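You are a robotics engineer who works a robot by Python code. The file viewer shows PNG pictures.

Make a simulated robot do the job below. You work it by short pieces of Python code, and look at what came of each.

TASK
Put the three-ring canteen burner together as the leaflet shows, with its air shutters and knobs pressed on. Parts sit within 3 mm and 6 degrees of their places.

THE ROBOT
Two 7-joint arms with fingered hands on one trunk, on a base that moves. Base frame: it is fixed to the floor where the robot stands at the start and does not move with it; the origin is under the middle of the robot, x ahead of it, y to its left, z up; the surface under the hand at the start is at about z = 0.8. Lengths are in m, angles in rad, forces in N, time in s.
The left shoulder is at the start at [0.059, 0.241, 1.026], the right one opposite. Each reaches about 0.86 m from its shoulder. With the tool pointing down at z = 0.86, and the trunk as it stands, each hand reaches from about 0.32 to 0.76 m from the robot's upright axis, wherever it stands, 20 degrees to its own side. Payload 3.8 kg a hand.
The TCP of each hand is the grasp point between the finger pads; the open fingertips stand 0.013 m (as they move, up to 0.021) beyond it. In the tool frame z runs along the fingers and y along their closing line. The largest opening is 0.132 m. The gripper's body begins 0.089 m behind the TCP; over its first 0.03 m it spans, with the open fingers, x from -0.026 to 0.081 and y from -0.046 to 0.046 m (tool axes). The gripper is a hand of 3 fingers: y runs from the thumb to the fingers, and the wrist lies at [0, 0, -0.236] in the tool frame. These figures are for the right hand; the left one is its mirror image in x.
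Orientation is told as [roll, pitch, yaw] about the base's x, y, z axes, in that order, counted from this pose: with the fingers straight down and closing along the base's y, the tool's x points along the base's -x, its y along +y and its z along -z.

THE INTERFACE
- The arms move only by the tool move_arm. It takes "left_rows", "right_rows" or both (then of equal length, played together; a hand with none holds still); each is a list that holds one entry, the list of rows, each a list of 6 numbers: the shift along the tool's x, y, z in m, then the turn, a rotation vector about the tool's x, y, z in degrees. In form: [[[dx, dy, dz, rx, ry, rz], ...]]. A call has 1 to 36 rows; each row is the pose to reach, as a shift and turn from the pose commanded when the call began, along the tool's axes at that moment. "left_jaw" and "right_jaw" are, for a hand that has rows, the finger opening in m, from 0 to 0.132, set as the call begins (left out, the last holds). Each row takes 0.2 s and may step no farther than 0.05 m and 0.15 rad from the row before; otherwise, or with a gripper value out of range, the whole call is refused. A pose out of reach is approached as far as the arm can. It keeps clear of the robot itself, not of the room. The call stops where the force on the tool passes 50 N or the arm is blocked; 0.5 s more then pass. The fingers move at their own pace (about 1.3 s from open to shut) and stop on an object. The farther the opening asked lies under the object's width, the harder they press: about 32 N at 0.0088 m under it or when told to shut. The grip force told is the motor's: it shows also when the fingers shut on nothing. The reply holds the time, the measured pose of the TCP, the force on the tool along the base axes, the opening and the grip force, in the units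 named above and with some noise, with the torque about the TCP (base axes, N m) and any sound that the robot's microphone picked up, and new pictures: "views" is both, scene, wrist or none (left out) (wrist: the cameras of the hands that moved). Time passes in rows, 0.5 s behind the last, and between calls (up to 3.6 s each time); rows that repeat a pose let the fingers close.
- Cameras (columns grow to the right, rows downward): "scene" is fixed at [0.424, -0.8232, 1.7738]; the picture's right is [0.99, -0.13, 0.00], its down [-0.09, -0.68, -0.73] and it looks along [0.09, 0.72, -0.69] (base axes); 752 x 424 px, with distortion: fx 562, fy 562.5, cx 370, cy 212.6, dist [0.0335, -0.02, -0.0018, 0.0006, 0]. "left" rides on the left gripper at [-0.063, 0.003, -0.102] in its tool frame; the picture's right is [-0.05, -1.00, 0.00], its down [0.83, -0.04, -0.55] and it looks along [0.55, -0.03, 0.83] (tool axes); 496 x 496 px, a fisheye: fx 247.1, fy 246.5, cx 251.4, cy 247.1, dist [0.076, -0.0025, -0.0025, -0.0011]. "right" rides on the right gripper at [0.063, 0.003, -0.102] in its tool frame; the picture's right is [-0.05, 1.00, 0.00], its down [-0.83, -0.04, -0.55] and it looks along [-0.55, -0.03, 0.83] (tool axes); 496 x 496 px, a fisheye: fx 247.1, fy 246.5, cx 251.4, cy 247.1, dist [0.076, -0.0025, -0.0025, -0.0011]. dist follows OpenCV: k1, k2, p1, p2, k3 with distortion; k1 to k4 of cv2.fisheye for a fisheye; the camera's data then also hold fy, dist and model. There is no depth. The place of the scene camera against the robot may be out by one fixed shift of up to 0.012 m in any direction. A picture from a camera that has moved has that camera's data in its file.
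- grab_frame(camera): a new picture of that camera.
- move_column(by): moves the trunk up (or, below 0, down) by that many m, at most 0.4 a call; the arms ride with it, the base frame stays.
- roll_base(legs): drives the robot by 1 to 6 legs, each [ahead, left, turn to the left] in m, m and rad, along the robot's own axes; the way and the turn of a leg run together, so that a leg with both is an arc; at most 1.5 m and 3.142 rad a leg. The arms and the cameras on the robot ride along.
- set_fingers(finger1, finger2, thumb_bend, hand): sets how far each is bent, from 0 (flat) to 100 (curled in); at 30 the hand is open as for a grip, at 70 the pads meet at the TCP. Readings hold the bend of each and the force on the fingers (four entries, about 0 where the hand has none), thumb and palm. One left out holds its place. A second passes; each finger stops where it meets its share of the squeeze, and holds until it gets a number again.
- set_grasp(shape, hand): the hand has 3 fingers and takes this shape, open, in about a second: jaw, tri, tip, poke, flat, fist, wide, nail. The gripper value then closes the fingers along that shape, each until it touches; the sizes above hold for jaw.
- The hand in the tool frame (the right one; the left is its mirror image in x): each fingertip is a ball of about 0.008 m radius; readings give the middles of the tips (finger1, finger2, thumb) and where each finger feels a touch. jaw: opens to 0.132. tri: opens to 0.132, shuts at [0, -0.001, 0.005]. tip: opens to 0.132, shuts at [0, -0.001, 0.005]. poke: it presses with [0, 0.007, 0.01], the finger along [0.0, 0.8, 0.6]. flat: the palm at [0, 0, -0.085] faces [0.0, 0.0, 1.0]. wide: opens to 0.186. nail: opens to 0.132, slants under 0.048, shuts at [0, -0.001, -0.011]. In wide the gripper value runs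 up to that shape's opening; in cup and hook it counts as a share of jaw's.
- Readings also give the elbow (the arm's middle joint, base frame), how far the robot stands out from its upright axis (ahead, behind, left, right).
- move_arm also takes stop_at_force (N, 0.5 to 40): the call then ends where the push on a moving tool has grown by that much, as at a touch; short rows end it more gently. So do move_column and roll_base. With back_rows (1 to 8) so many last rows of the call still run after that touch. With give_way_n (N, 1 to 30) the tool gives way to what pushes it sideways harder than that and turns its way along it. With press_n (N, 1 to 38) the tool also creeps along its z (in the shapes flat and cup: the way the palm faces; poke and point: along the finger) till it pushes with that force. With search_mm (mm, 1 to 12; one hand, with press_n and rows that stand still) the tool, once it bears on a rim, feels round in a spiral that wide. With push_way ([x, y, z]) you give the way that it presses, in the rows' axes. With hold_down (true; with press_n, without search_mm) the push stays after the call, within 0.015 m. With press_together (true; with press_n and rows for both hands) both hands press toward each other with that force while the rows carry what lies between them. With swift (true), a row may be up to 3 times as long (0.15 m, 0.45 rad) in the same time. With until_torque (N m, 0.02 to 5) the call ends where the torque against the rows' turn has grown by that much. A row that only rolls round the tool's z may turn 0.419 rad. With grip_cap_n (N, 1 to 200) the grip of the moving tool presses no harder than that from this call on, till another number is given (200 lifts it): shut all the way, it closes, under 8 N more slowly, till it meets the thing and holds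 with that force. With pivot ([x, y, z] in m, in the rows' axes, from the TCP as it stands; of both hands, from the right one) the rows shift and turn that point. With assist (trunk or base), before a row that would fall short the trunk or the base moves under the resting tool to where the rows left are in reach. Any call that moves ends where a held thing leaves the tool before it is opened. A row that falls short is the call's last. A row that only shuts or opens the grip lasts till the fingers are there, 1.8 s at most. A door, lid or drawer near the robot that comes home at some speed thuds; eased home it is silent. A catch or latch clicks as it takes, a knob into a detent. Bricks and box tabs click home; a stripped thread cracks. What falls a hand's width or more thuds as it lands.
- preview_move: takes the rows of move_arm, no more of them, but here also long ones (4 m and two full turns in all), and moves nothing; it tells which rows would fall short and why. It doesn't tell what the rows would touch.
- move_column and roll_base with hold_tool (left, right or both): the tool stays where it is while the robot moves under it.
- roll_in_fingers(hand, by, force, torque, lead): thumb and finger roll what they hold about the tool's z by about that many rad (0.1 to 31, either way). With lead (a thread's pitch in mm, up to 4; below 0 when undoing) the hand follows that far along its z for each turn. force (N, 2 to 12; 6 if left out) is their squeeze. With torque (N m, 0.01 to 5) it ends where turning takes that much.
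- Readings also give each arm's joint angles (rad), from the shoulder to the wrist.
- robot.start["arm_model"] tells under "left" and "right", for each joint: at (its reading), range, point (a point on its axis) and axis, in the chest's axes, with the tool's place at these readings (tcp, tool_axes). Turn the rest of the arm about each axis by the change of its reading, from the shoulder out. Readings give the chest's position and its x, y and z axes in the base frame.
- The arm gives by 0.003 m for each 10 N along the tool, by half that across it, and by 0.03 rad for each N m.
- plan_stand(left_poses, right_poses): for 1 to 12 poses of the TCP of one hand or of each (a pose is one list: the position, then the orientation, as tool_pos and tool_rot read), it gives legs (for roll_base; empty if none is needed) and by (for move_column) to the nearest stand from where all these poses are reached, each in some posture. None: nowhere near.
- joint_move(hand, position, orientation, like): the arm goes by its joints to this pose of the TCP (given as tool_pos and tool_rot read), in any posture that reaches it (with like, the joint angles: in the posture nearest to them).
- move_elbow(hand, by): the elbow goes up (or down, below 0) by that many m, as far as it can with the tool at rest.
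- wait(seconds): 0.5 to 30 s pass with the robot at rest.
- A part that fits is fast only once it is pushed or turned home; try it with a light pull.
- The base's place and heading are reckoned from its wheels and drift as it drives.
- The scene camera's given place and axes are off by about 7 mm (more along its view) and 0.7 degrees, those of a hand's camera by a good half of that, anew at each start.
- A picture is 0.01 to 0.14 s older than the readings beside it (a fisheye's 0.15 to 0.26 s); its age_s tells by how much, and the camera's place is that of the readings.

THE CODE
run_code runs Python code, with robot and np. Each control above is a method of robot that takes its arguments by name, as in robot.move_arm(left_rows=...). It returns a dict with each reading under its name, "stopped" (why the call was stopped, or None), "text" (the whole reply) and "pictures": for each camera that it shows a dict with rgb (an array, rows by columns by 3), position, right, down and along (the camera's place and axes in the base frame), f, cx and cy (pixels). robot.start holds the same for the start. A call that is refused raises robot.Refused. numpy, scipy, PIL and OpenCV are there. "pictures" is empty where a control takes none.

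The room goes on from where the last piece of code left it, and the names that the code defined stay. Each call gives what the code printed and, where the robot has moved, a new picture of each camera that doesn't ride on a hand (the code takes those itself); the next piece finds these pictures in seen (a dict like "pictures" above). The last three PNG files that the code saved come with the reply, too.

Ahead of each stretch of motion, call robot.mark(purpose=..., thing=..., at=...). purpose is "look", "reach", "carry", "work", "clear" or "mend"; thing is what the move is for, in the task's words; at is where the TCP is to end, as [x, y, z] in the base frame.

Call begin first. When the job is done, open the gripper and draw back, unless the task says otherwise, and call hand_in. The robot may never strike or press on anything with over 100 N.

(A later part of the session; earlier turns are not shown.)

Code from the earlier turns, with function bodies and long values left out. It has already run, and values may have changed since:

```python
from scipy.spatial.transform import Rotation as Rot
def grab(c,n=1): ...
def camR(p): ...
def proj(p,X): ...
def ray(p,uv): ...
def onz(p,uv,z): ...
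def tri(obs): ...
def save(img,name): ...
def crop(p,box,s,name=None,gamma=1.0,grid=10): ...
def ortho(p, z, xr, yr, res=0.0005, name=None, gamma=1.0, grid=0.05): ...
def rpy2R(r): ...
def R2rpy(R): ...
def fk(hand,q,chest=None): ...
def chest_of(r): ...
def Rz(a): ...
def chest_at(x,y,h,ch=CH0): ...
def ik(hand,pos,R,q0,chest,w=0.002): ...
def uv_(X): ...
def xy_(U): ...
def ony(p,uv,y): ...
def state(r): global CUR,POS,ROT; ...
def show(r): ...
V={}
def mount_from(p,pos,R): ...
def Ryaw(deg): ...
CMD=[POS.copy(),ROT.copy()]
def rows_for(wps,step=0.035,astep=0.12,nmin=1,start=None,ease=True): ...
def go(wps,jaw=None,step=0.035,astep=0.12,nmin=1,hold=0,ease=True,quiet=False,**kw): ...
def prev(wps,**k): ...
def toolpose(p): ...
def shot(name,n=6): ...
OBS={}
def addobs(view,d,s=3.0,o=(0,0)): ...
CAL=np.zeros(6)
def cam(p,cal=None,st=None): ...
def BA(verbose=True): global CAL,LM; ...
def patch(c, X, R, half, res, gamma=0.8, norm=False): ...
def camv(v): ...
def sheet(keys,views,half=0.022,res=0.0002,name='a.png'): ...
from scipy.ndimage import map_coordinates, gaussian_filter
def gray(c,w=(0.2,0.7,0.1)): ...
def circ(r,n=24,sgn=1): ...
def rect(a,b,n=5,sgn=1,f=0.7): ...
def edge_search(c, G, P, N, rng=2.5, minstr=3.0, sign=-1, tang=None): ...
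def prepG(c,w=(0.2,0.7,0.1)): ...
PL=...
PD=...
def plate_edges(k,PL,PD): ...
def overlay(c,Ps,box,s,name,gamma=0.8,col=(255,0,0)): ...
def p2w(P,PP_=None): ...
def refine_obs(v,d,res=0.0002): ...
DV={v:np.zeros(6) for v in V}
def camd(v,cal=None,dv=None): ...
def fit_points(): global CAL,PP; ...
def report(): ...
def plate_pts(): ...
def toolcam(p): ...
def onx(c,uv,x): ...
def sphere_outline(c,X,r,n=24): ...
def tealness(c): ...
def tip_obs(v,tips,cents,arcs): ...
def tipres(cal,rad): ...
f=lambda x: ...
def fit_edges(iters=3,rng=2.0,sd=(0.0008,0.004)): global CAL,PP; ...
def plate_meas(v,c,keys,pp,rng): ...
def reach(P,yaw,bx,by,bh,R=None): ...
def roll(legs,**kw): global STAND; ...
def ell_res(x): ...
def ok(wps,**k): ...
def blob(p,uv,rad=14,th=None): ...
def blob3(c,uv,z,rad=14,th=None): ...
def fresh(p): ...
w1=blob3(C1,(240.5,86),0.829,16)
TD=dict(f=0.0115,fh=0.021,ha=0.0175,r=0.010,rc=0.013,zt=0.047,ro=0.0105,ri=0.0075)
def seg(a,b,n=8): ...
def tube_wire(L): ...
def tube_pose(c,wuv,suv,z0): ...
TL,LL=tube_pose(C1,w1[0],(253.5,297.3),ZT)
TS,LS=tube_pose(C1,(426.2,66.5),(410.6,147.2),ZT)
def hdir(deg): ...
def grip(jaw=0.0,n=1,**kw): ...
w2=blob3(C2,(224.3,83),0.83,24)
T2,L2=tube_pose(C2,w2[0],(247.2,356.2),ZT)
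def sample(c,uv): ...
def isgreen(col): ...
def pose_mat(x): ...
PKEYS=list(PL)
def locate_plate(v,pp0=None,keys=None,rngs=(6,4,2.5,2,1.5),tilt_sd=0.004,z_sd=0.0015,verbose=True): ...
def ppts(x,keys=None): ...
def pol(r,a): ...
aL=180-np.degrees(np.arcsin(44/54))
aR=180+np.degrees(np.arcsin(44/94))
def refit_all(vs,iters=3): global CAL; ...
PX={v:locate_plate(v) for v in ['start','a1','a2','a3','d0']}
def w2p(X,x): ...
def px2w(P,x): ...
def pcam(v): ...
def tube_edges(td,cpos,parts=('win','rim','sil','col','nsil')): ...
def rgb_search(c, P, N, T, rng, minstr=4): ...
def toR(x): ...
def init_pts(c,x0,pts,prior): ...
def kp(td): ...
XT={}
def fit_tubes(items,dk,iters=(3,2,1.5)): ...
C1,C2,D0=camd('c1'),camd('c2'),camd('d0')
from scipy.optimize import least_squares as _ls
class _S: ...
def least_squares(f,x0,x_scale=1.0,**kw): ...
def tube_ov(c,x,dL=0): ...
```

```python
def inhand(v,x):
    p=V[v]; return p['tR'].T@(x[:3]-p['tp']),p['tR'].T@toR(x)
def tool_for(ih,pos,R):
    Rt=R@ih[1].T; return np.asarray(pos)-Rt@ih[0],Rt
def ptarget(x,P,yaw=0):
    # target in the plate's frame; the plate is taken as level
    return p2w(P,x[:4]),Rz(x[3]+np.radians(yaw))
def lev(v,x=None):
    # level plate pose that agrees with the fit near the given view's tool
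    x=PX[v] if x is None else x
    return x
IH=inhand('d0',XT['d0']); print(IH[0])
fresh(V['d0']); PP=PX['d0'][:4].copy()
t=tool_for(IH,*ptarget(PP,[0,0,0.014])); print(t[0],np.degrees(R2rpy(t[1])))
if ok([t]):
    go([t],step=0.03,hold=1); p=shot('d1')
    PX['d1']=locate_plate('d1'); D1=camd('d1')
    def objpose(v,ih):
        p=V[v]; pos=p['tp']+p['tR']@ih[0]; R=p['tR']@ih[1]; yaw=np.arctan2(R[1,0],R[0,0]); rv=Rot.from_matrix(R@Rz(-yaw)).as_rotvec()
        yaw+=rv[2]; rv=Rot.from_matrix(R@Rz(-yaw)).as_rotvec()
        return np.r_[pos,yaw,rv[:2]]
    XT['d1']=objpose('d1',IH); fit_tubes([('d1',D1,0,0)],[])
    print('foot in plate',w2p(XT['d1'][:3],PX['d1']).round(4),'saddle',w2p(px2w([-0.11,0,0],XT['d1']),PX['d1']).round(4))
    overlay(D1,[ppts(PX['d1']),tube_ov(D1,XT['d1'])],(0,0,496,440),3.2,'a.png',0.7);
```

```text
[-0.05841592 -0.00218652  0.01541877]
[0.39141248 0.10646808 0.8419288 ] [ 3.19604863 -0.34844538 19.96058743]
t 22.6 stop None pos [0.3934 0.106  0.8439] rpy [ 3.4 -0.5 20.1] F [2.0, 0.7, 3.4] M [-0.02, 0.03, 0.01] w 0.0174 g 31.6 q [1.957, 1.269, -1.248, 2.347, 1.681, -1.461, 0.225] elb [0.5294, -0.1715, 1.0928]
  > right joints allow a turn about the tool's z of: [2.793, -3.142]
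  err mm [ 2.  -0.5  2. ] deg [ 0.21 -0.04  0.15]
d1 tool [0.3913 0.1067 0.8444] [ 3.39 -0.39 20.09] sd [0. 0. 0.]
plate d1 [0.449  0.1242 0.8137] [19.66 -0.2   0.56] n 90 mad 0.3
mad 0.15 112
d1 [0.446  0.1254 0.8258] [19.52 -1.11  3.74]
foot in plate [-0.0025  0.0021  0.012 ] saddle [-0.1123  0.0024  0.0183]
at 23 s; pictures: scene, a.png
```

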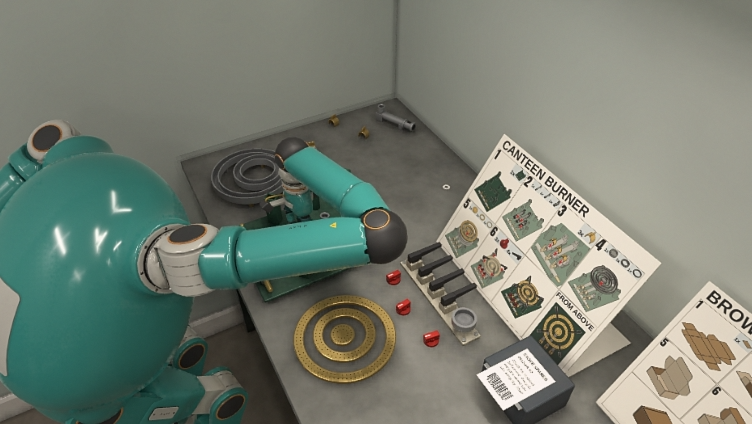

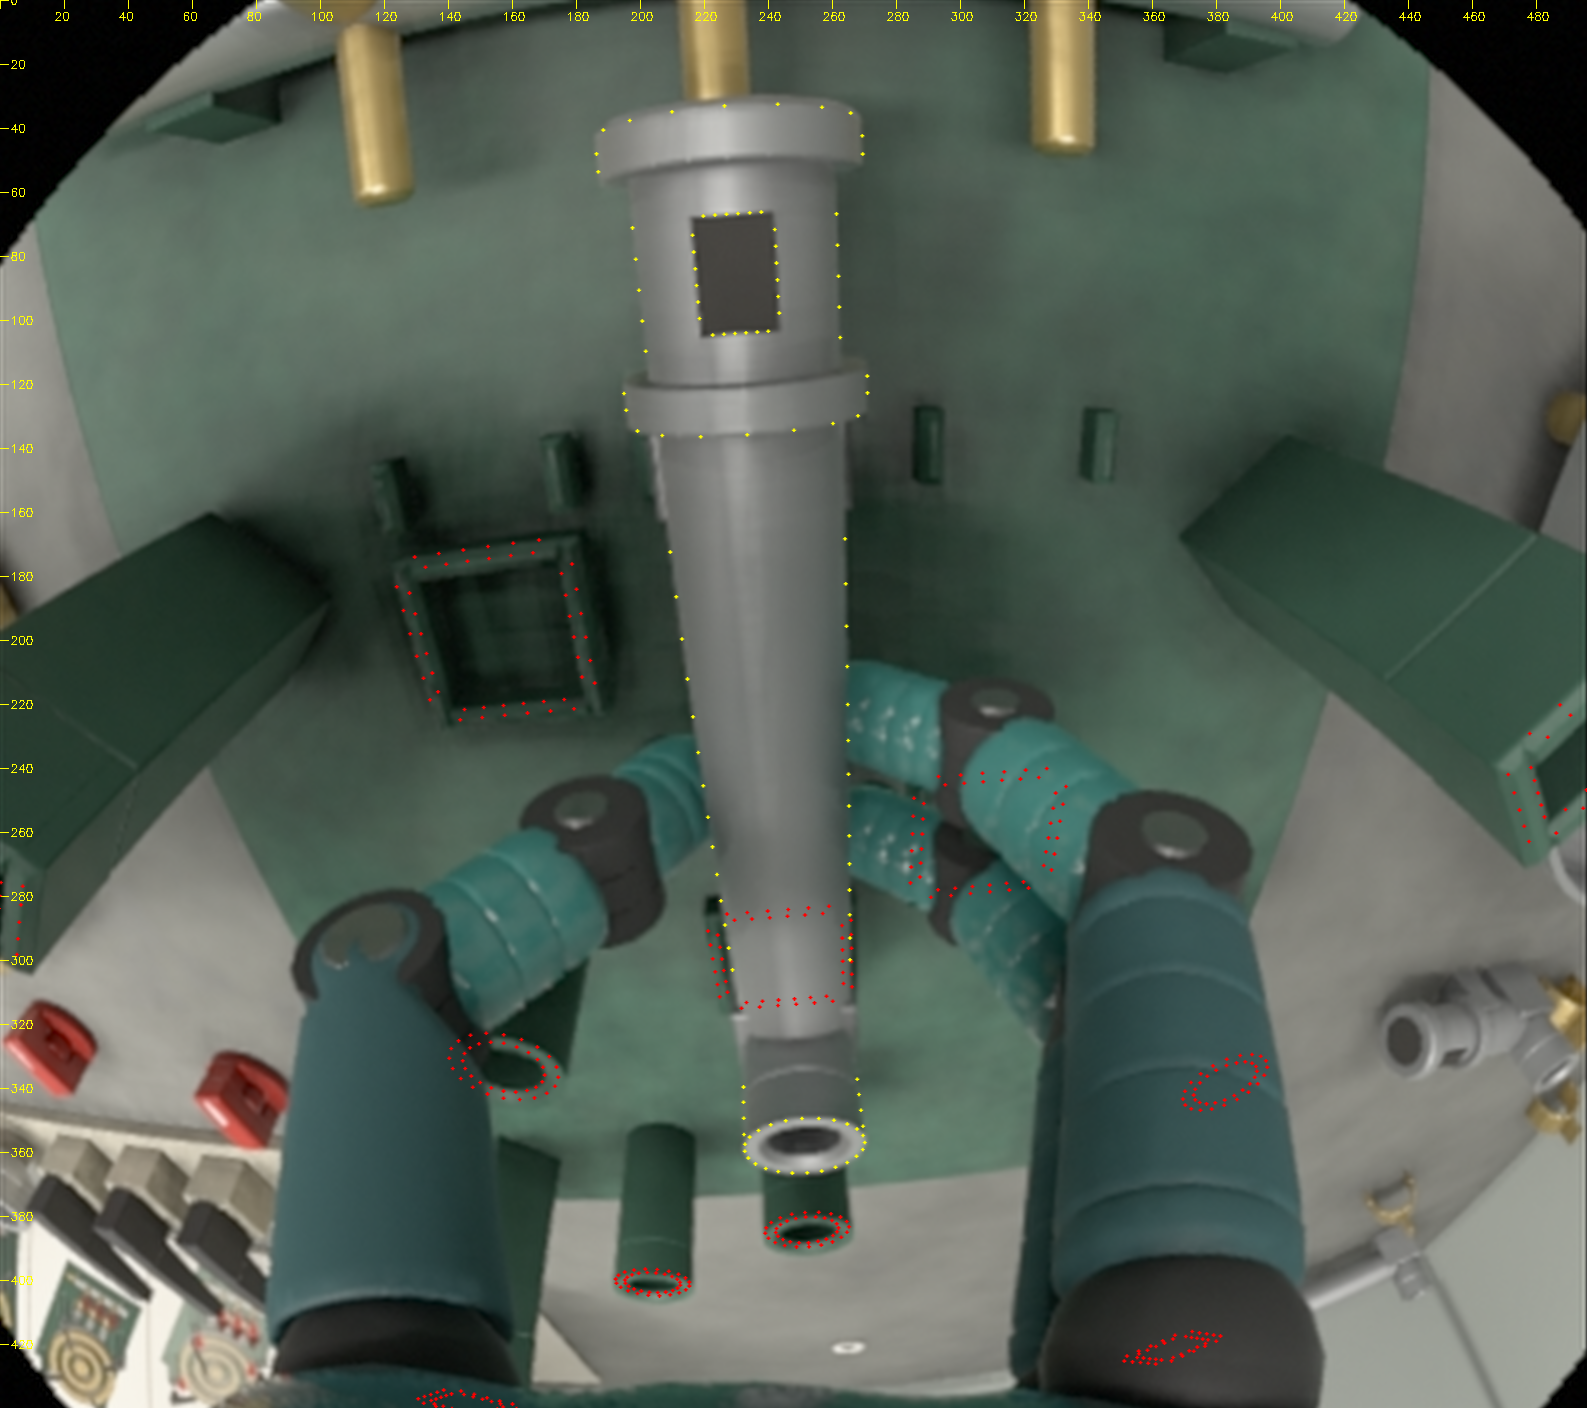

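```python
def correct(v,xobj,pos,R,frac=1.0):
    # command that brings the held thing from its pose in view v to (pos,R), relative to the pose now commanded
    p=V[v]; t=tool_for(inhand(v,xobj),pos,R)
    return CMD[0]+(t[0]-p['tp']), t[1]@p['tR'].T@CMD[1]
def rel(v,x=None):
    x=XT[v] if x is None else x; R=toR(PX[v]).T@toR(x)
    print(v,'in plate mm',(w2p(x[:3],PX[v])*1000).round(1),'rot',np.degrees(Rot.from_matrix(R).as_rotvec()).round(2))
rel('d1')
pos=px2w([0.0003,0,0.013],PX['d1'])
t=tool_for(inhand('d1',XT['d1']),pos,Rz(PX['d1'][3])@Rot.from_euler('y',1.0,degrees=True).as_matrix()); print(t[0],np.degrees(R2rpy(t[1])),CMD[0])
go([t],nmin=2,hold=1); p=shot('d2')
def look_tube(v,ih,dL=0,keys=None):
    PX[v]=locate_plate(v,keys=keys); XT[v]=objpose(v,ih); fit_tubes([(v,camd(v),dL,0)],[]); rel(v)
    overlay(camd(v),[ppts(PX[v]),tube_ov(camd(v),XT[v],dL)],(0,0,496,440),3.2,'a.png',0.7)
PP=PX['d1'][:4].copy(); look_tube('d2',inhand('d1',XT['d1']))
```

```text
d1 in plate mm [-2.5  2.1 12. ] rot [ 0.21  3.3  -0.14]
[0.39385007 0.10531004 0.84245785] [ 3.1556985  -3.28353057 20.24365089] [0.39141248 0.10646808 0.8419288 ]
t 23.4 stop None pos [0.3961 0.107  0.8441] rpy [ 3.1 -3.3 20.1] F [-0.6, 0.3, -0.8] M [0.01, -0.03, -0.01] w 0.0168 g 32.5 q [1.963, 1.272, -1.253, 2.379, 1.634, -1.471, 0.255] elb [0.5303, -0.1735, 1.0987]
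  > right joints allow a turn about the tool's z of: [2.618, -3.142]
  err mm [2.2 1.7 1.6] deg [-0.04 -0.06 -0.14]
d2 tool [0.394  0.1052 0.8444] [ 3.03 -3.23 20.1 ] sd [0. 0. 0.]
plate d2 [0.4491 0.1238 0.8159] [19.01 -0.38  0.1 ] n 76 mad 0.3
mad 0.18 114
d2 [0.4497 0.124  0.8299] [19.51 -0.19 -0.07]
d2 in plate mm [ 0.6 -0.  14. ] rot [ 0.12 -0.22  0.5 ]
at 23 s; pictures: scene, a.png
```

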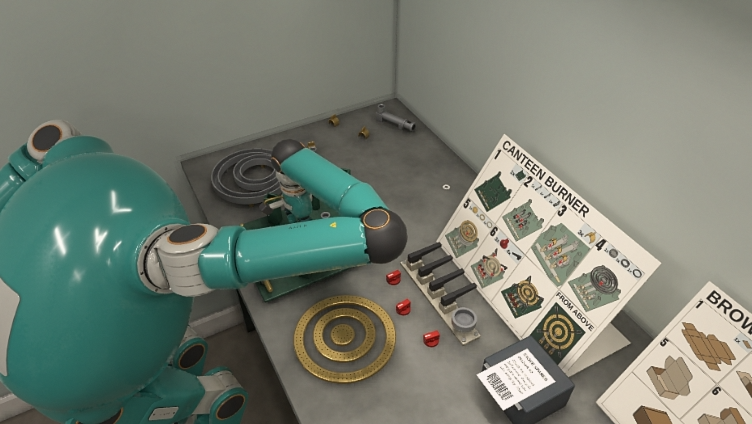

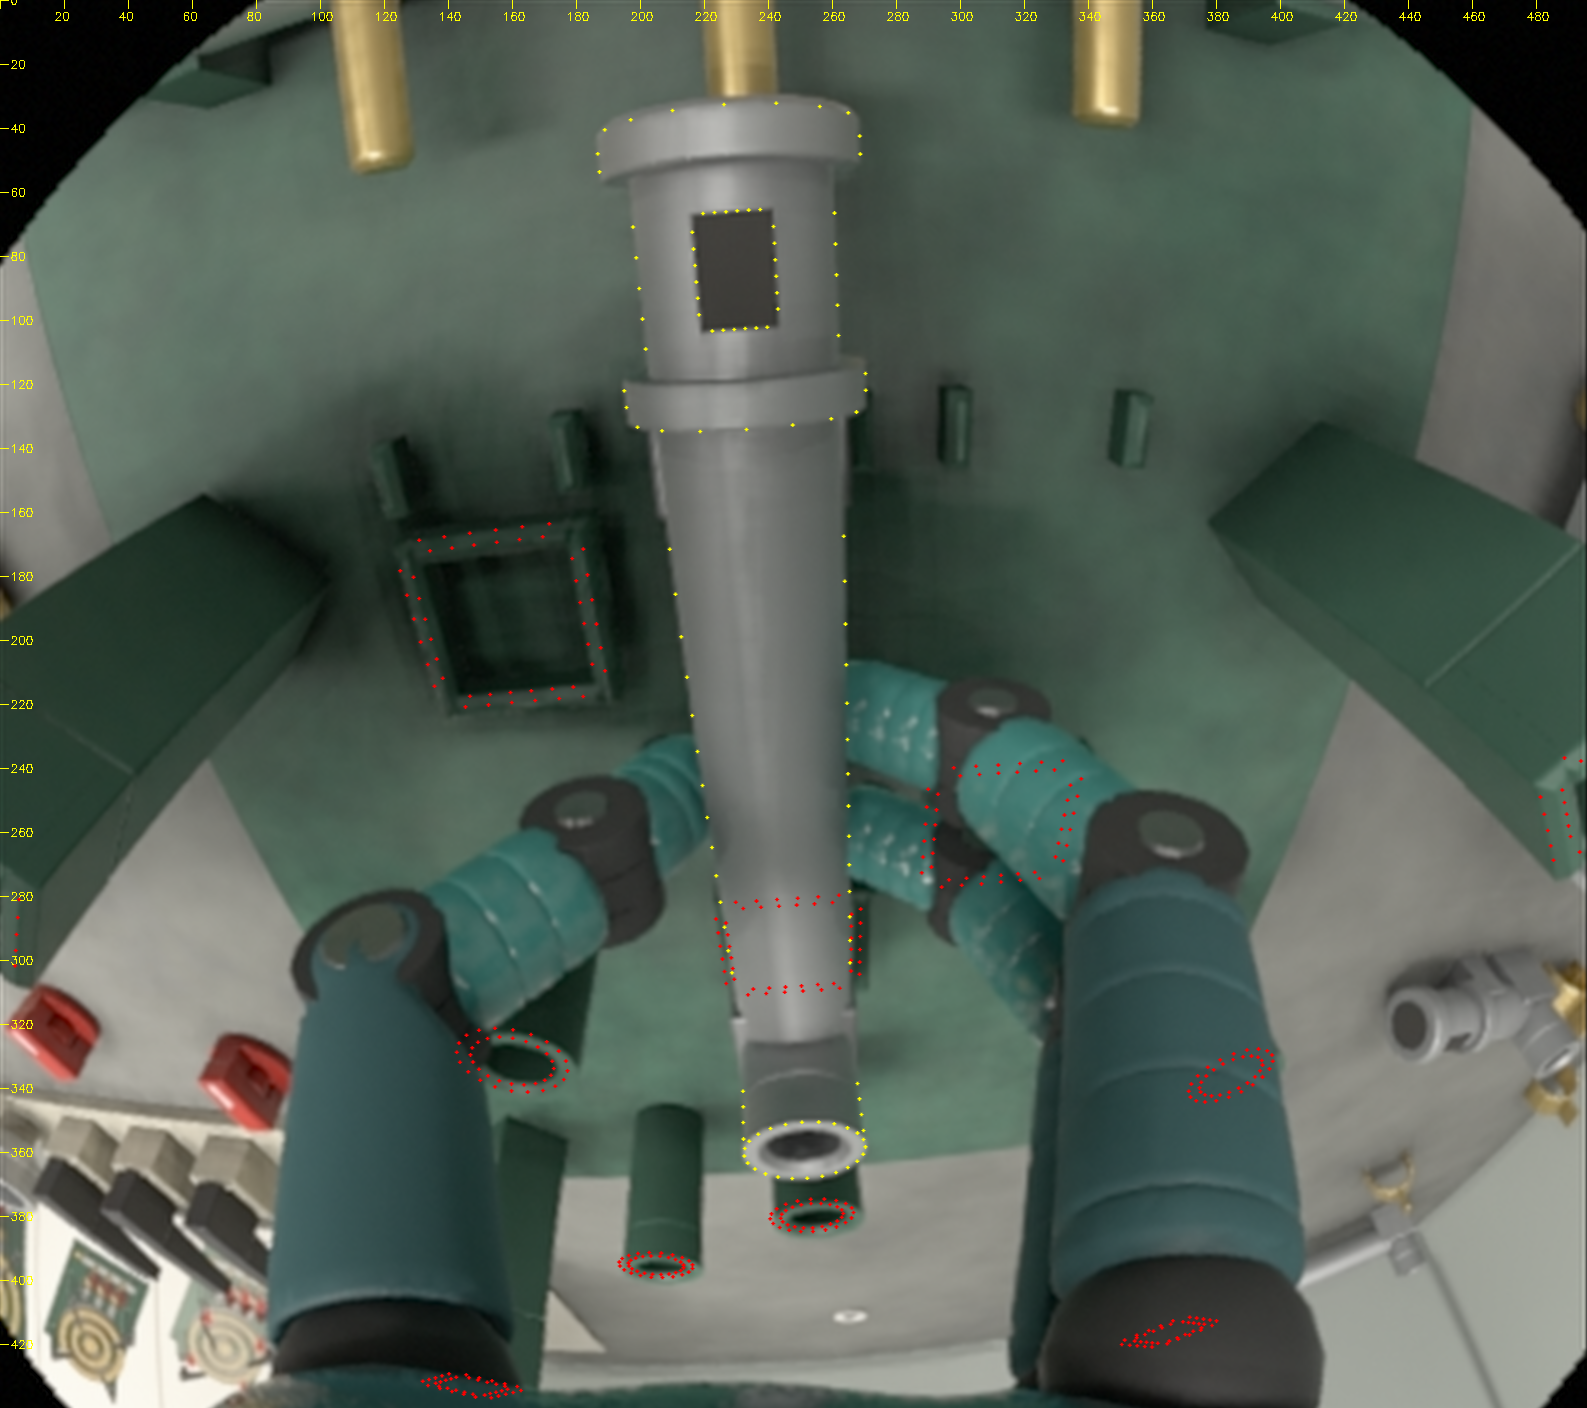

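```python
def down(dz,f=4,dxy=(0,0),step=0.004,**kw):
    return go([(CMD[0]+[dxy[0],dxy[1],-dz],CMD[1])],step=step,ease=False,stop_at_force=f,**kw)
r=down(0.021,4,dxy=(-0.0002,0.0002))
p=shot('d3'); look_tube('d3',inhand('d2',XT['d2']))
```

```text
t 24.6 stop stopped in row 4 (right hand): the force on the tool changed by as much as was asked; the commanded pose now lies on the row's line, as far along as the tool got pos [0.3961 0.108  0.8397] rpy [ 3.2 -3.3 20.2] F [0.5, -0.5, -1.8] M [0.02, 0.01, 0.04] w 0.0165 g 32.1 q [1.951, 1.269, -1.257, 2.375, 1.62, -1.466, 0.253] elb [0.5297, -0.172, 1.0888]
  > right joints allow a turn about the tool's z of: [2.618, -3.142]
  > stopped in row 4 (right hand): the force on the tool changed by as much as was asked; the commanded pose now lies on the row's line, as far along as the tool got
d3 tool [0.395  0.1067 0.8386] [ 3.19 -3.17 20.02] sd [0. 0. 0.]
plate d3 [0.4494 0.1243 0.8132] [18.96 -0.8   0.04] n 72 mad 0.37
mad 0.18 111
d3 [0.4503 0.1255 0.8222] [19.36  0.06  2.57]
d3 in plate mm [1.1 0.7 9. ] rot [1.65 2.11 0.42]
at 25 s; pictures: scene, a.png
```

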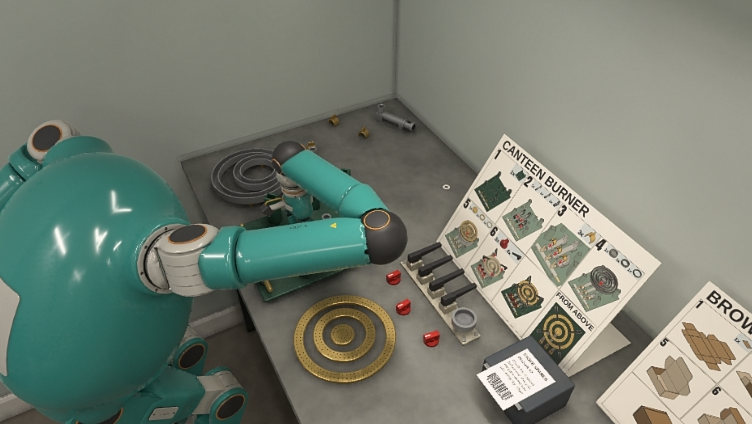

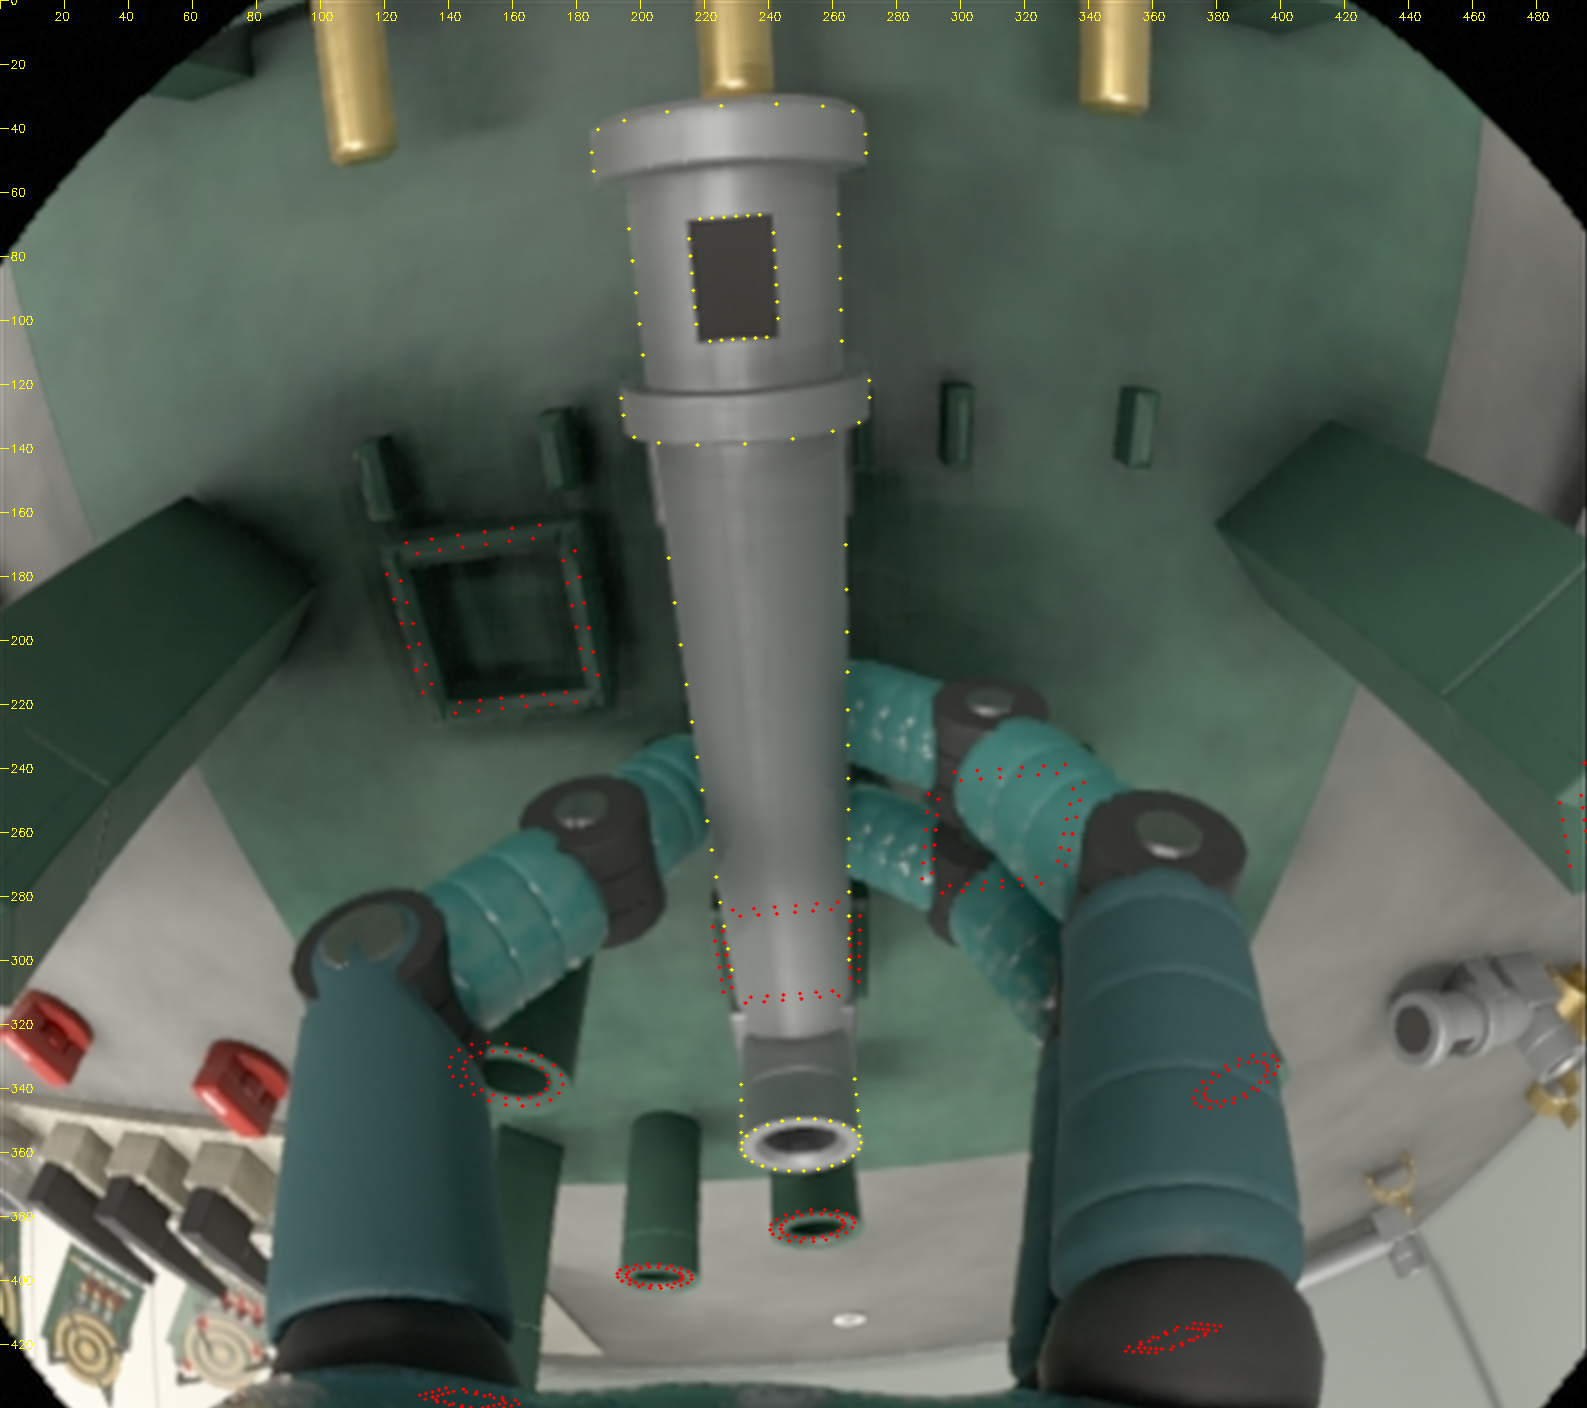

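```python
_pe=plate_edges
for i,b in enumerate([-0.044,0,0.044]):
    for j,s in enumerate((-1,1)): PL['g%d%d'%(i,j)]=np.array([b,s])
PD.update(ga=-0.1087,gl=0.006,gb=0.0145,gw=0.0015,zs=0.008)
def plate_edges(k,PL,PD):
    if k[0]=='g':
        b,s=PL[k]; P=[];N=[]
        for t in np.linspace(-.7,.7,5):
            for e in (1,-1): P.append([PD['ga']+t*PD['gl'],b+s*PD['gb']+e*PD['gw'],PD['zs']]); N.append([0,e,0])
        for e in (1,-1): P.append([PD['ga']+e*PD['gl'],b+s*PD['gb'],PD['zs']]); N.append([e,0,0])
        return np.array(P),np.array(N,float)
    return _pe(k,PL,PD)
PKEYS=list(PL)
D3=camd('d3')
o1=crop(D3,(100,110,380,240),5.5,None,0.55)
x=PX['d1'].copy(); x[4:]=0
o2=overlay(D3,ppts(x),(100,110,380,240),5.5,None,0.55)
save(np.vstack([o1,o2]),'a.png')
```

```text
at 25 s; pictures: a.png
```

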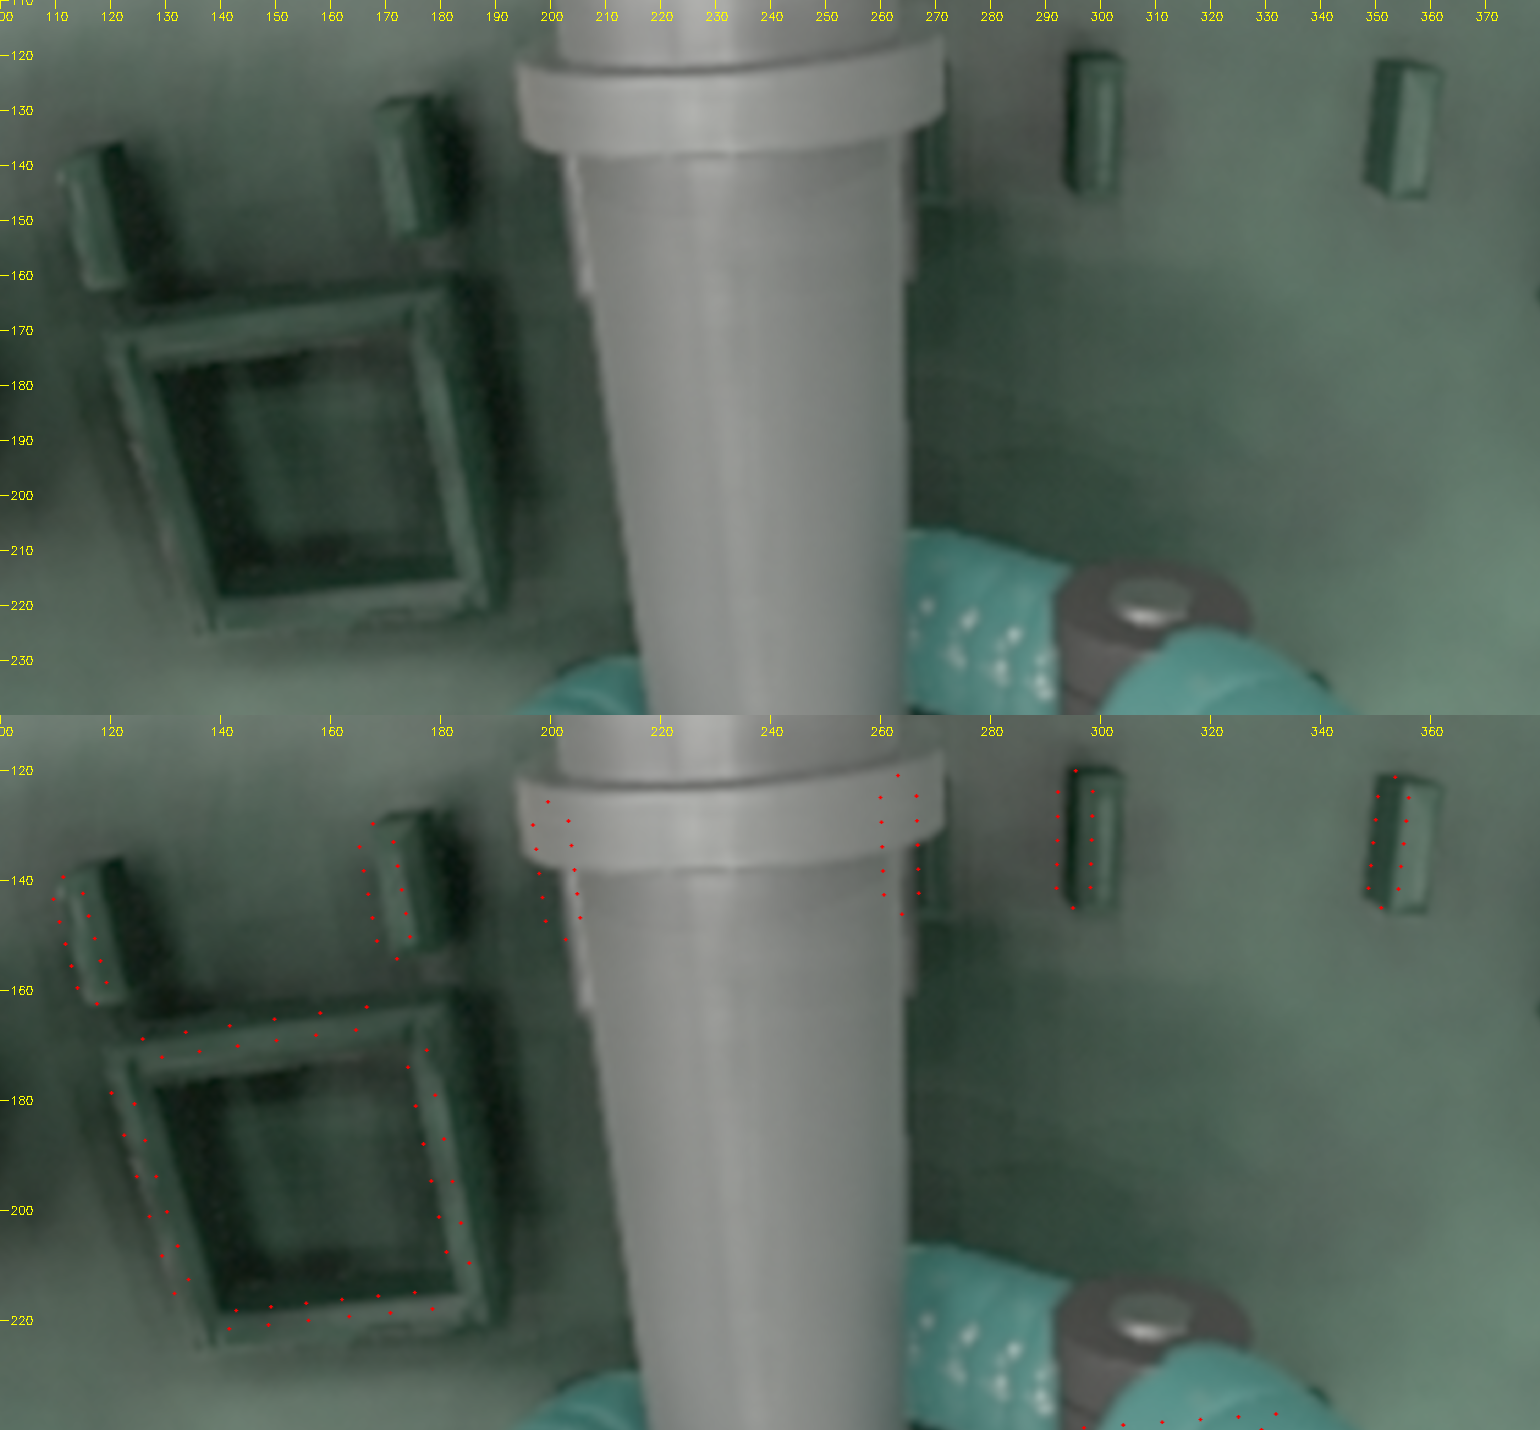

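```python
def gp(k): b,s=PL[k]; return (PD['ga'],b+s*PD['gb'],PD['zs'])
def rp_(k): return (*PL[k],PD['z'+k[0]])
x=init_pts(D3,np.r_[PP,0,0],[(gp('g00'),(116.5,151.7)),(gp('g01'),(173.3,141.7)),(gp('g20'),(300.3,133)),(gp('g21'),(357.7,134.3)),(gp('g11'),(270,134)),(rp_('rM'),(255.3,382.7)),(rp_('rFR'),(205.5,399.3)),(rp_('sR'),(155.5,195))],[1,1,.003,1,.01,.01])
print(x[:3].round(4),np.degrees(x[3:]).round(2)); PX['d3']=x; rel('d3')
def locate_plate(v,pp0=None,keys=None,rngs=(6,4,2.5,2,1.5),tilt_sd=0.005,z_sd=0.002,verbose=True,multi=0):
    c=camd(v); G=prepG(V[v]); pp0=np.r_[PP,0,0] if pp0 is None else np.r_[pp0,0,0][:6]; keys=keys or PKEYS
    E=[plate_edges(k,PL,PD) for k in keys]; P=np.vstack([e[0] for e in E]); N=np.vstack([e[1] for e in E])
    def W(x): R=toR(x); return P@R.T+x[:3],N@R.T
    def run(x,rngs):
        for rng in rngs:
            Pw,Nw=W(x); facing=np.sum((c['position']-Pw)*Nw,1)/np.linalg.norm(c['position']-Pw,axis=1)
            q,n,st,k=edge_search(c,G,Pw,Nw,rng,2.5); k&=(facing>0.08)&isgreen(sample(c,q-n*1.5))
            f=lambda x: np.r_[np.sum((proj(c,W(x)[0][k])-q[k])*n[k],1),(x[2]-pp0[2])/z_sd*0.6,x[4:6]/tilt_sd*0.6]
            s=least_squares(f,x,loss='cauchy',f_scale=max(0.4,rng/5),x_scale=0.001,max_nfev=15); x=s.x
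        r=s.fun[:-3]; return x,np.sum(np.exp(-r*r/0.5)*np.sqrt(st[k])),k.sum(),np.median(abs(r))
    x0=pp0.copy()
    if multi:
        # coarse search over shifts by summed edge strength
        Pw,Nw=W(x0); facing=np.sum((c['position']-Pw)*Nw,1)/np.linalg.norm(c['position']-Pw,axis=1); m=facing>0.1; Pw,Nw=Pw[m],Nw[m]
        g=gaussian_filter(np.log(gray(V[v])+8),0.8); col=V[v]['rgb'].reshape(-1,3); gm=isgreen(col).reshape(496,496).astype(np.float32); best=[]
        for dx in np.arange(-multi,multi+1e-6,0.001):
            for dy in np.arange(-multi,multi+1e-6,0.001):
                Q=Pw+[dx,dy,0]; u0=proj(c,Q); n=proj(c,Q+Nw*1e-4)-u0; n/=np.linalg.norm(n,axis=1,keepdims=True)
                a=u0-n*1.2; b=u0+n*1.2; ins=(np.hypot(u0[:,0]-251,u0[:,1]-247)<295)
                d=(map_coordinates(g,[a[:,1],a[:,0]],order=1,mode='nearest')-map_coordinates(g,[b[:,1],b[:,0]],order=1,mode='nearest'))*map_coordinates(gm,[a[:,1],a[:,0]],order=0)*ins
                best.append((np.tanh(d*4).sum(),dx,dy))
        best.sort(reverse=True); x0[:2]+=best[0][1:]; rngs=(2.5,2,1.5)
    x,sc,n,mad=run(x0,rngs)
    if verbose: print('plate',v,x[:3].round(4),np.degrees(x[3:]).round(2),'n',n,'mad',mad.round(2),'score',sc.round())
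    return x
PX['d3']=locate_plate('d3',x,rngs=(2,1.5)); rel('d3')
for v in ['d1','d2','d3']: PX[v]=locate_plate(v,multi=0.004); rel(v)
refit_all(list(PX))
for v in ['d1','d2','d3']: rel(v)
overlay(D3,ppts(PX['d3']),(100,110,380,410),5,'a.png',0.55);
```

```text
[0.4483 0.1254 0.8142] [19.24 -0.76  0.53]
d3 in plate mm [ 1.7 -0.7  8. ] rot [1.44 1.65 0.14]
plate d3 [0.4486 0.125  0.8144] [ 1.949e+01 -1.000e-02  9.700e-01] n 86 mad 0.32 score 227.0
d3 in plate mm [ 1.6 -0.1  7.8] rot [ 0.6   1.49 -0.12]
plate d1 [0.4502 0.1243 0.8131] [19.03 -0.32  0.34] n 83 mad 0.29 score 237.0
d1 in plate mm [-3.7  2.4 12.6] rot [0.38 3.47 0.5 ]
plate d2 [0.4491 0.1238 0.8159] [19.39 -0.56  0.2 ] n 90 mad 0.28 score 232.0
d2 in plate mm [ 0.6 -0.1 14. ] rot [ 0.25 -0.37  0.12]
plate d3 [0.4486 0.1264 0.8141] [19.89  0.94  0.51] n 82 mad 0.25 score 228.0
d3 in plate mm [ 1.2 -1.3  8.1] rot [-0.14  2.24 -0.55]
{'zs': 9.0, 'zr': 49.6, 'zp': 82.2, 'si': 13.4, 'so': 15.9, 'ri': 7.2, 'ro': 9.9, 'pa': 10.6, 'pb': 7.5, 'pw': 3.1, 'e0': -205.6, 'e1': 125.2, 'e2': 125.1, 'ga': -108.7, 'gl': 6.0, 'gb': 14.5, 'gw': 1.5} 0.2195002602352521
start [0.449  0.1264 0.812 ] [19.65  0.28  0.43]
a1 [0.4498 0.1209 0.8125] [19.27 -0.59  0.21]
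a2 [0.452  0.1252 0.8135] [20.09  0.15  0.38]
a3 [0.4522 0.1268 0.8147] [19.59  0.71 -0.63]
d0 [0.4469 0.1253 0.8129] [19.55 -0.04  0.33]
d1 [0.4502 0.1246 0.8129] [19.13 -0.15  0.34]
d2 [0.4484 0.1242 0.8162] [19.45 -0.38  0.63]
d3 [0.4489 0.1263 0.8136] [19.75  0.72  0.18]
d1 in plate mm [-3.8  2.1 12.8] rot [0.21 3.52 0.4 ]
d2 in plate mm [ 1.  -0.6 13.7] rot [-0.06 -0.72  0.06]
d3 in plate mm [ 1.  -1.2  8.6] rot [ 0.18  2.47 -0.41]
at 25 s; pictures: a.png
```

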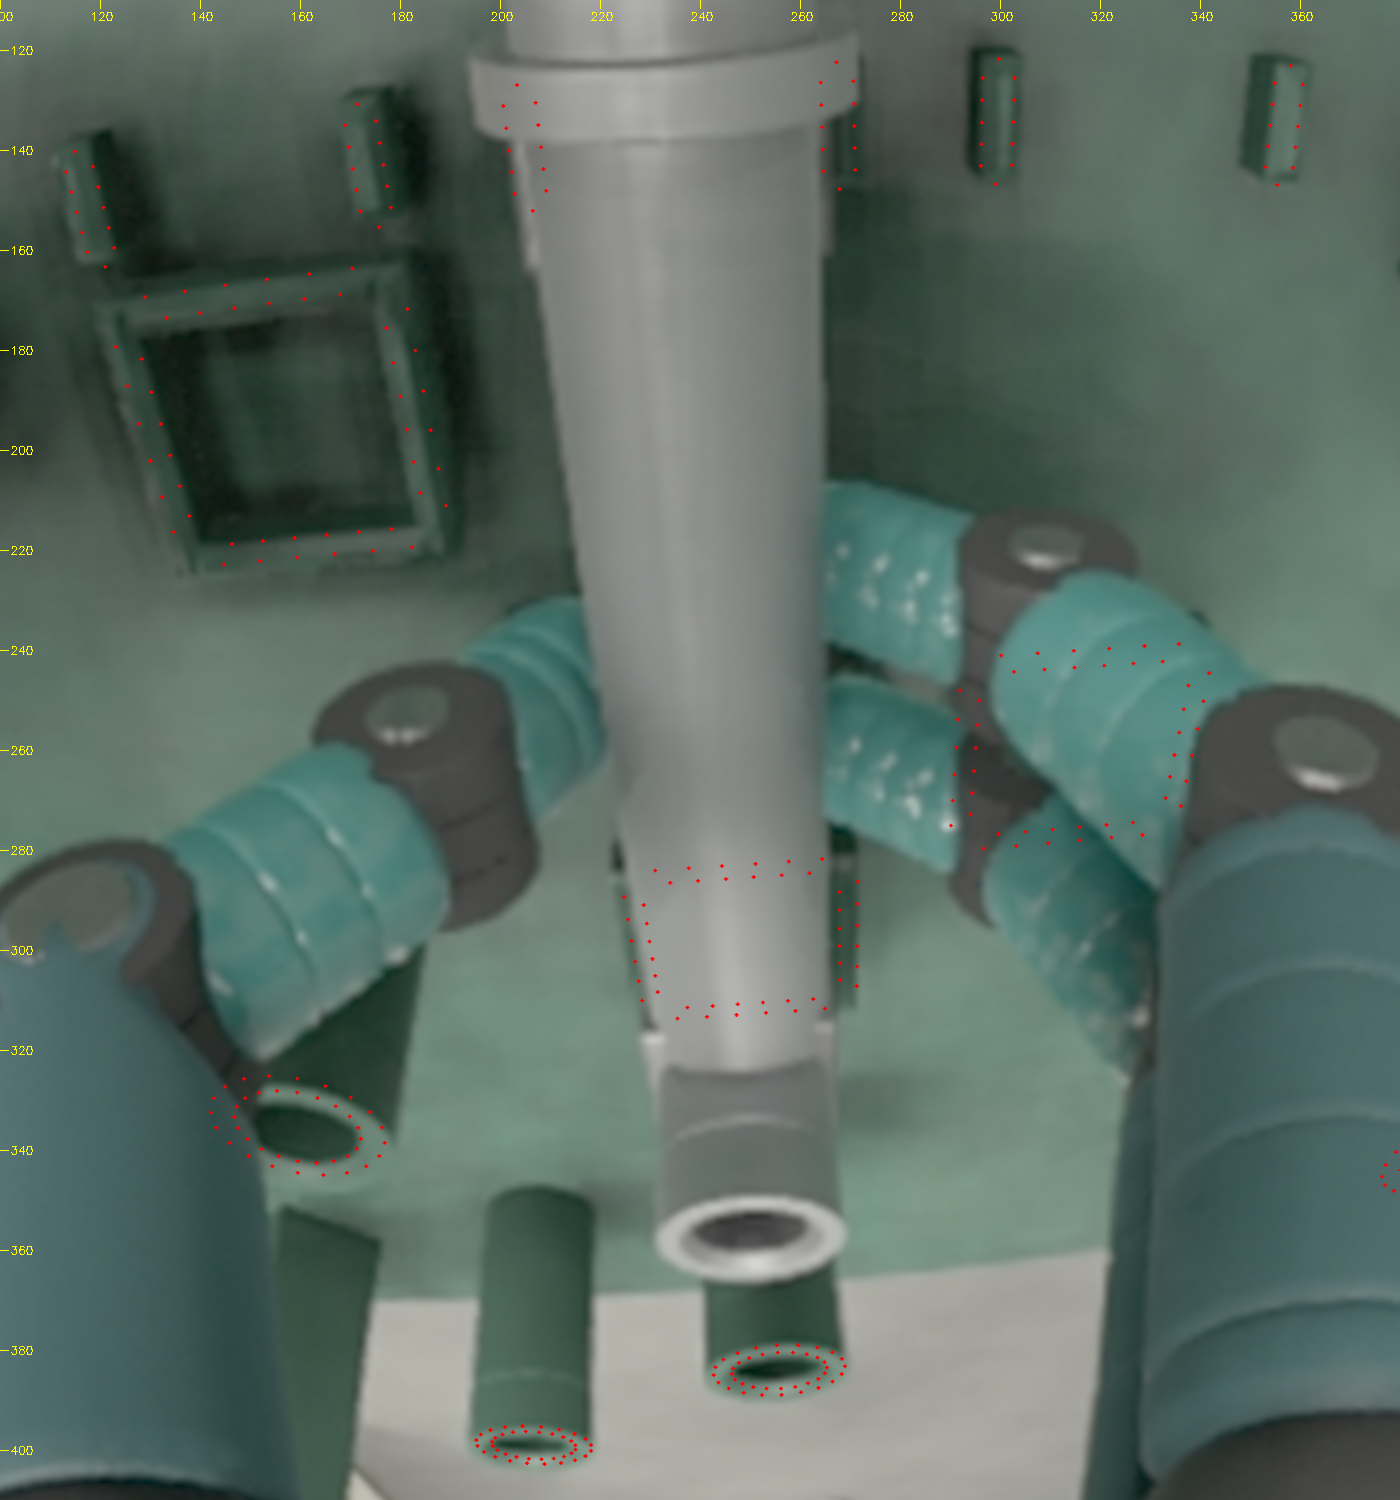

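```python
PD.update(gw=0.0018,gb=0.0144)
fresh(V['d3']); ih=inhand('d3',XT['d3']); xo=objpose('d3',ih)
t=tool_for(ih,xo[:3]+[0,0,0.0022]-0.0007*hdir(19.5),Rz(xo[3])@Rot.from_euler('y',0.7,degrees=True).as_matrix())
go([t],nmin=1,hold=1); p=shot('d4')
def look_tube(v,ih,dL=0,keys=None,box=(100,110,380,410),s=5,multi=0.004):
    PX[v]=locate_plate(v,keys=keys,multi=multi); XT[v]=objpose(v,ih); fit_tubes([(v,camd(v),dL,0)],[]); rel(v)
    print('saddle',(w2p(px2w([-0.1087+dL,0,0],XT[v]),PX[v])*1000).round(1))
    overlay(camd(v),[ppts(PX[v]),tube_ov(camd(v),XT[v],dL)],box,s,'a.png',0.6)
look_tube('d4',ih)
crop(V['d4'],(100,110,380,180),6,'b.png',0.55);
```

```text
t 25.1 stop None pos [0.3957 0.1074 0.8403] rpy [ 2.2 -5.  20.2] F [0.1, -1.7, -1.0] M [0.01, -0.02, 0.03] w 0.0165 g 32.0 q [1.965, 1.248, -1.265, 2.393, 1.593, -1.491, 0.293] elb [0.531, -0.1678, 1.0919]
  > right joints allow a turn about the tool's z of: [2.618, -3.142]
  err mm [1.9 0.9 1.2] deg [ 0.02 -0.12  0.13]
d4 tool [0.3931 0.1075 0.8401] [ 2.19 -5.09 20.19] sd [0. 0. 0.]
plate d4 [0.4531 0.1299 0.8147] [20.77  2.95  1.49] n 62 mad 0.25 score 173.0
mad 0.14 112
d4 [0.4489 0.1263 0.8256] [19.48 -0.17  0.45]
d4 in plate mm [-5.3 -1.2 10.9] rot [-3.29  0.09 -1.3 ]
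saddle [-114.     1.3   11.1]
at 25 s; pictures: scene, a.png, b.png
```

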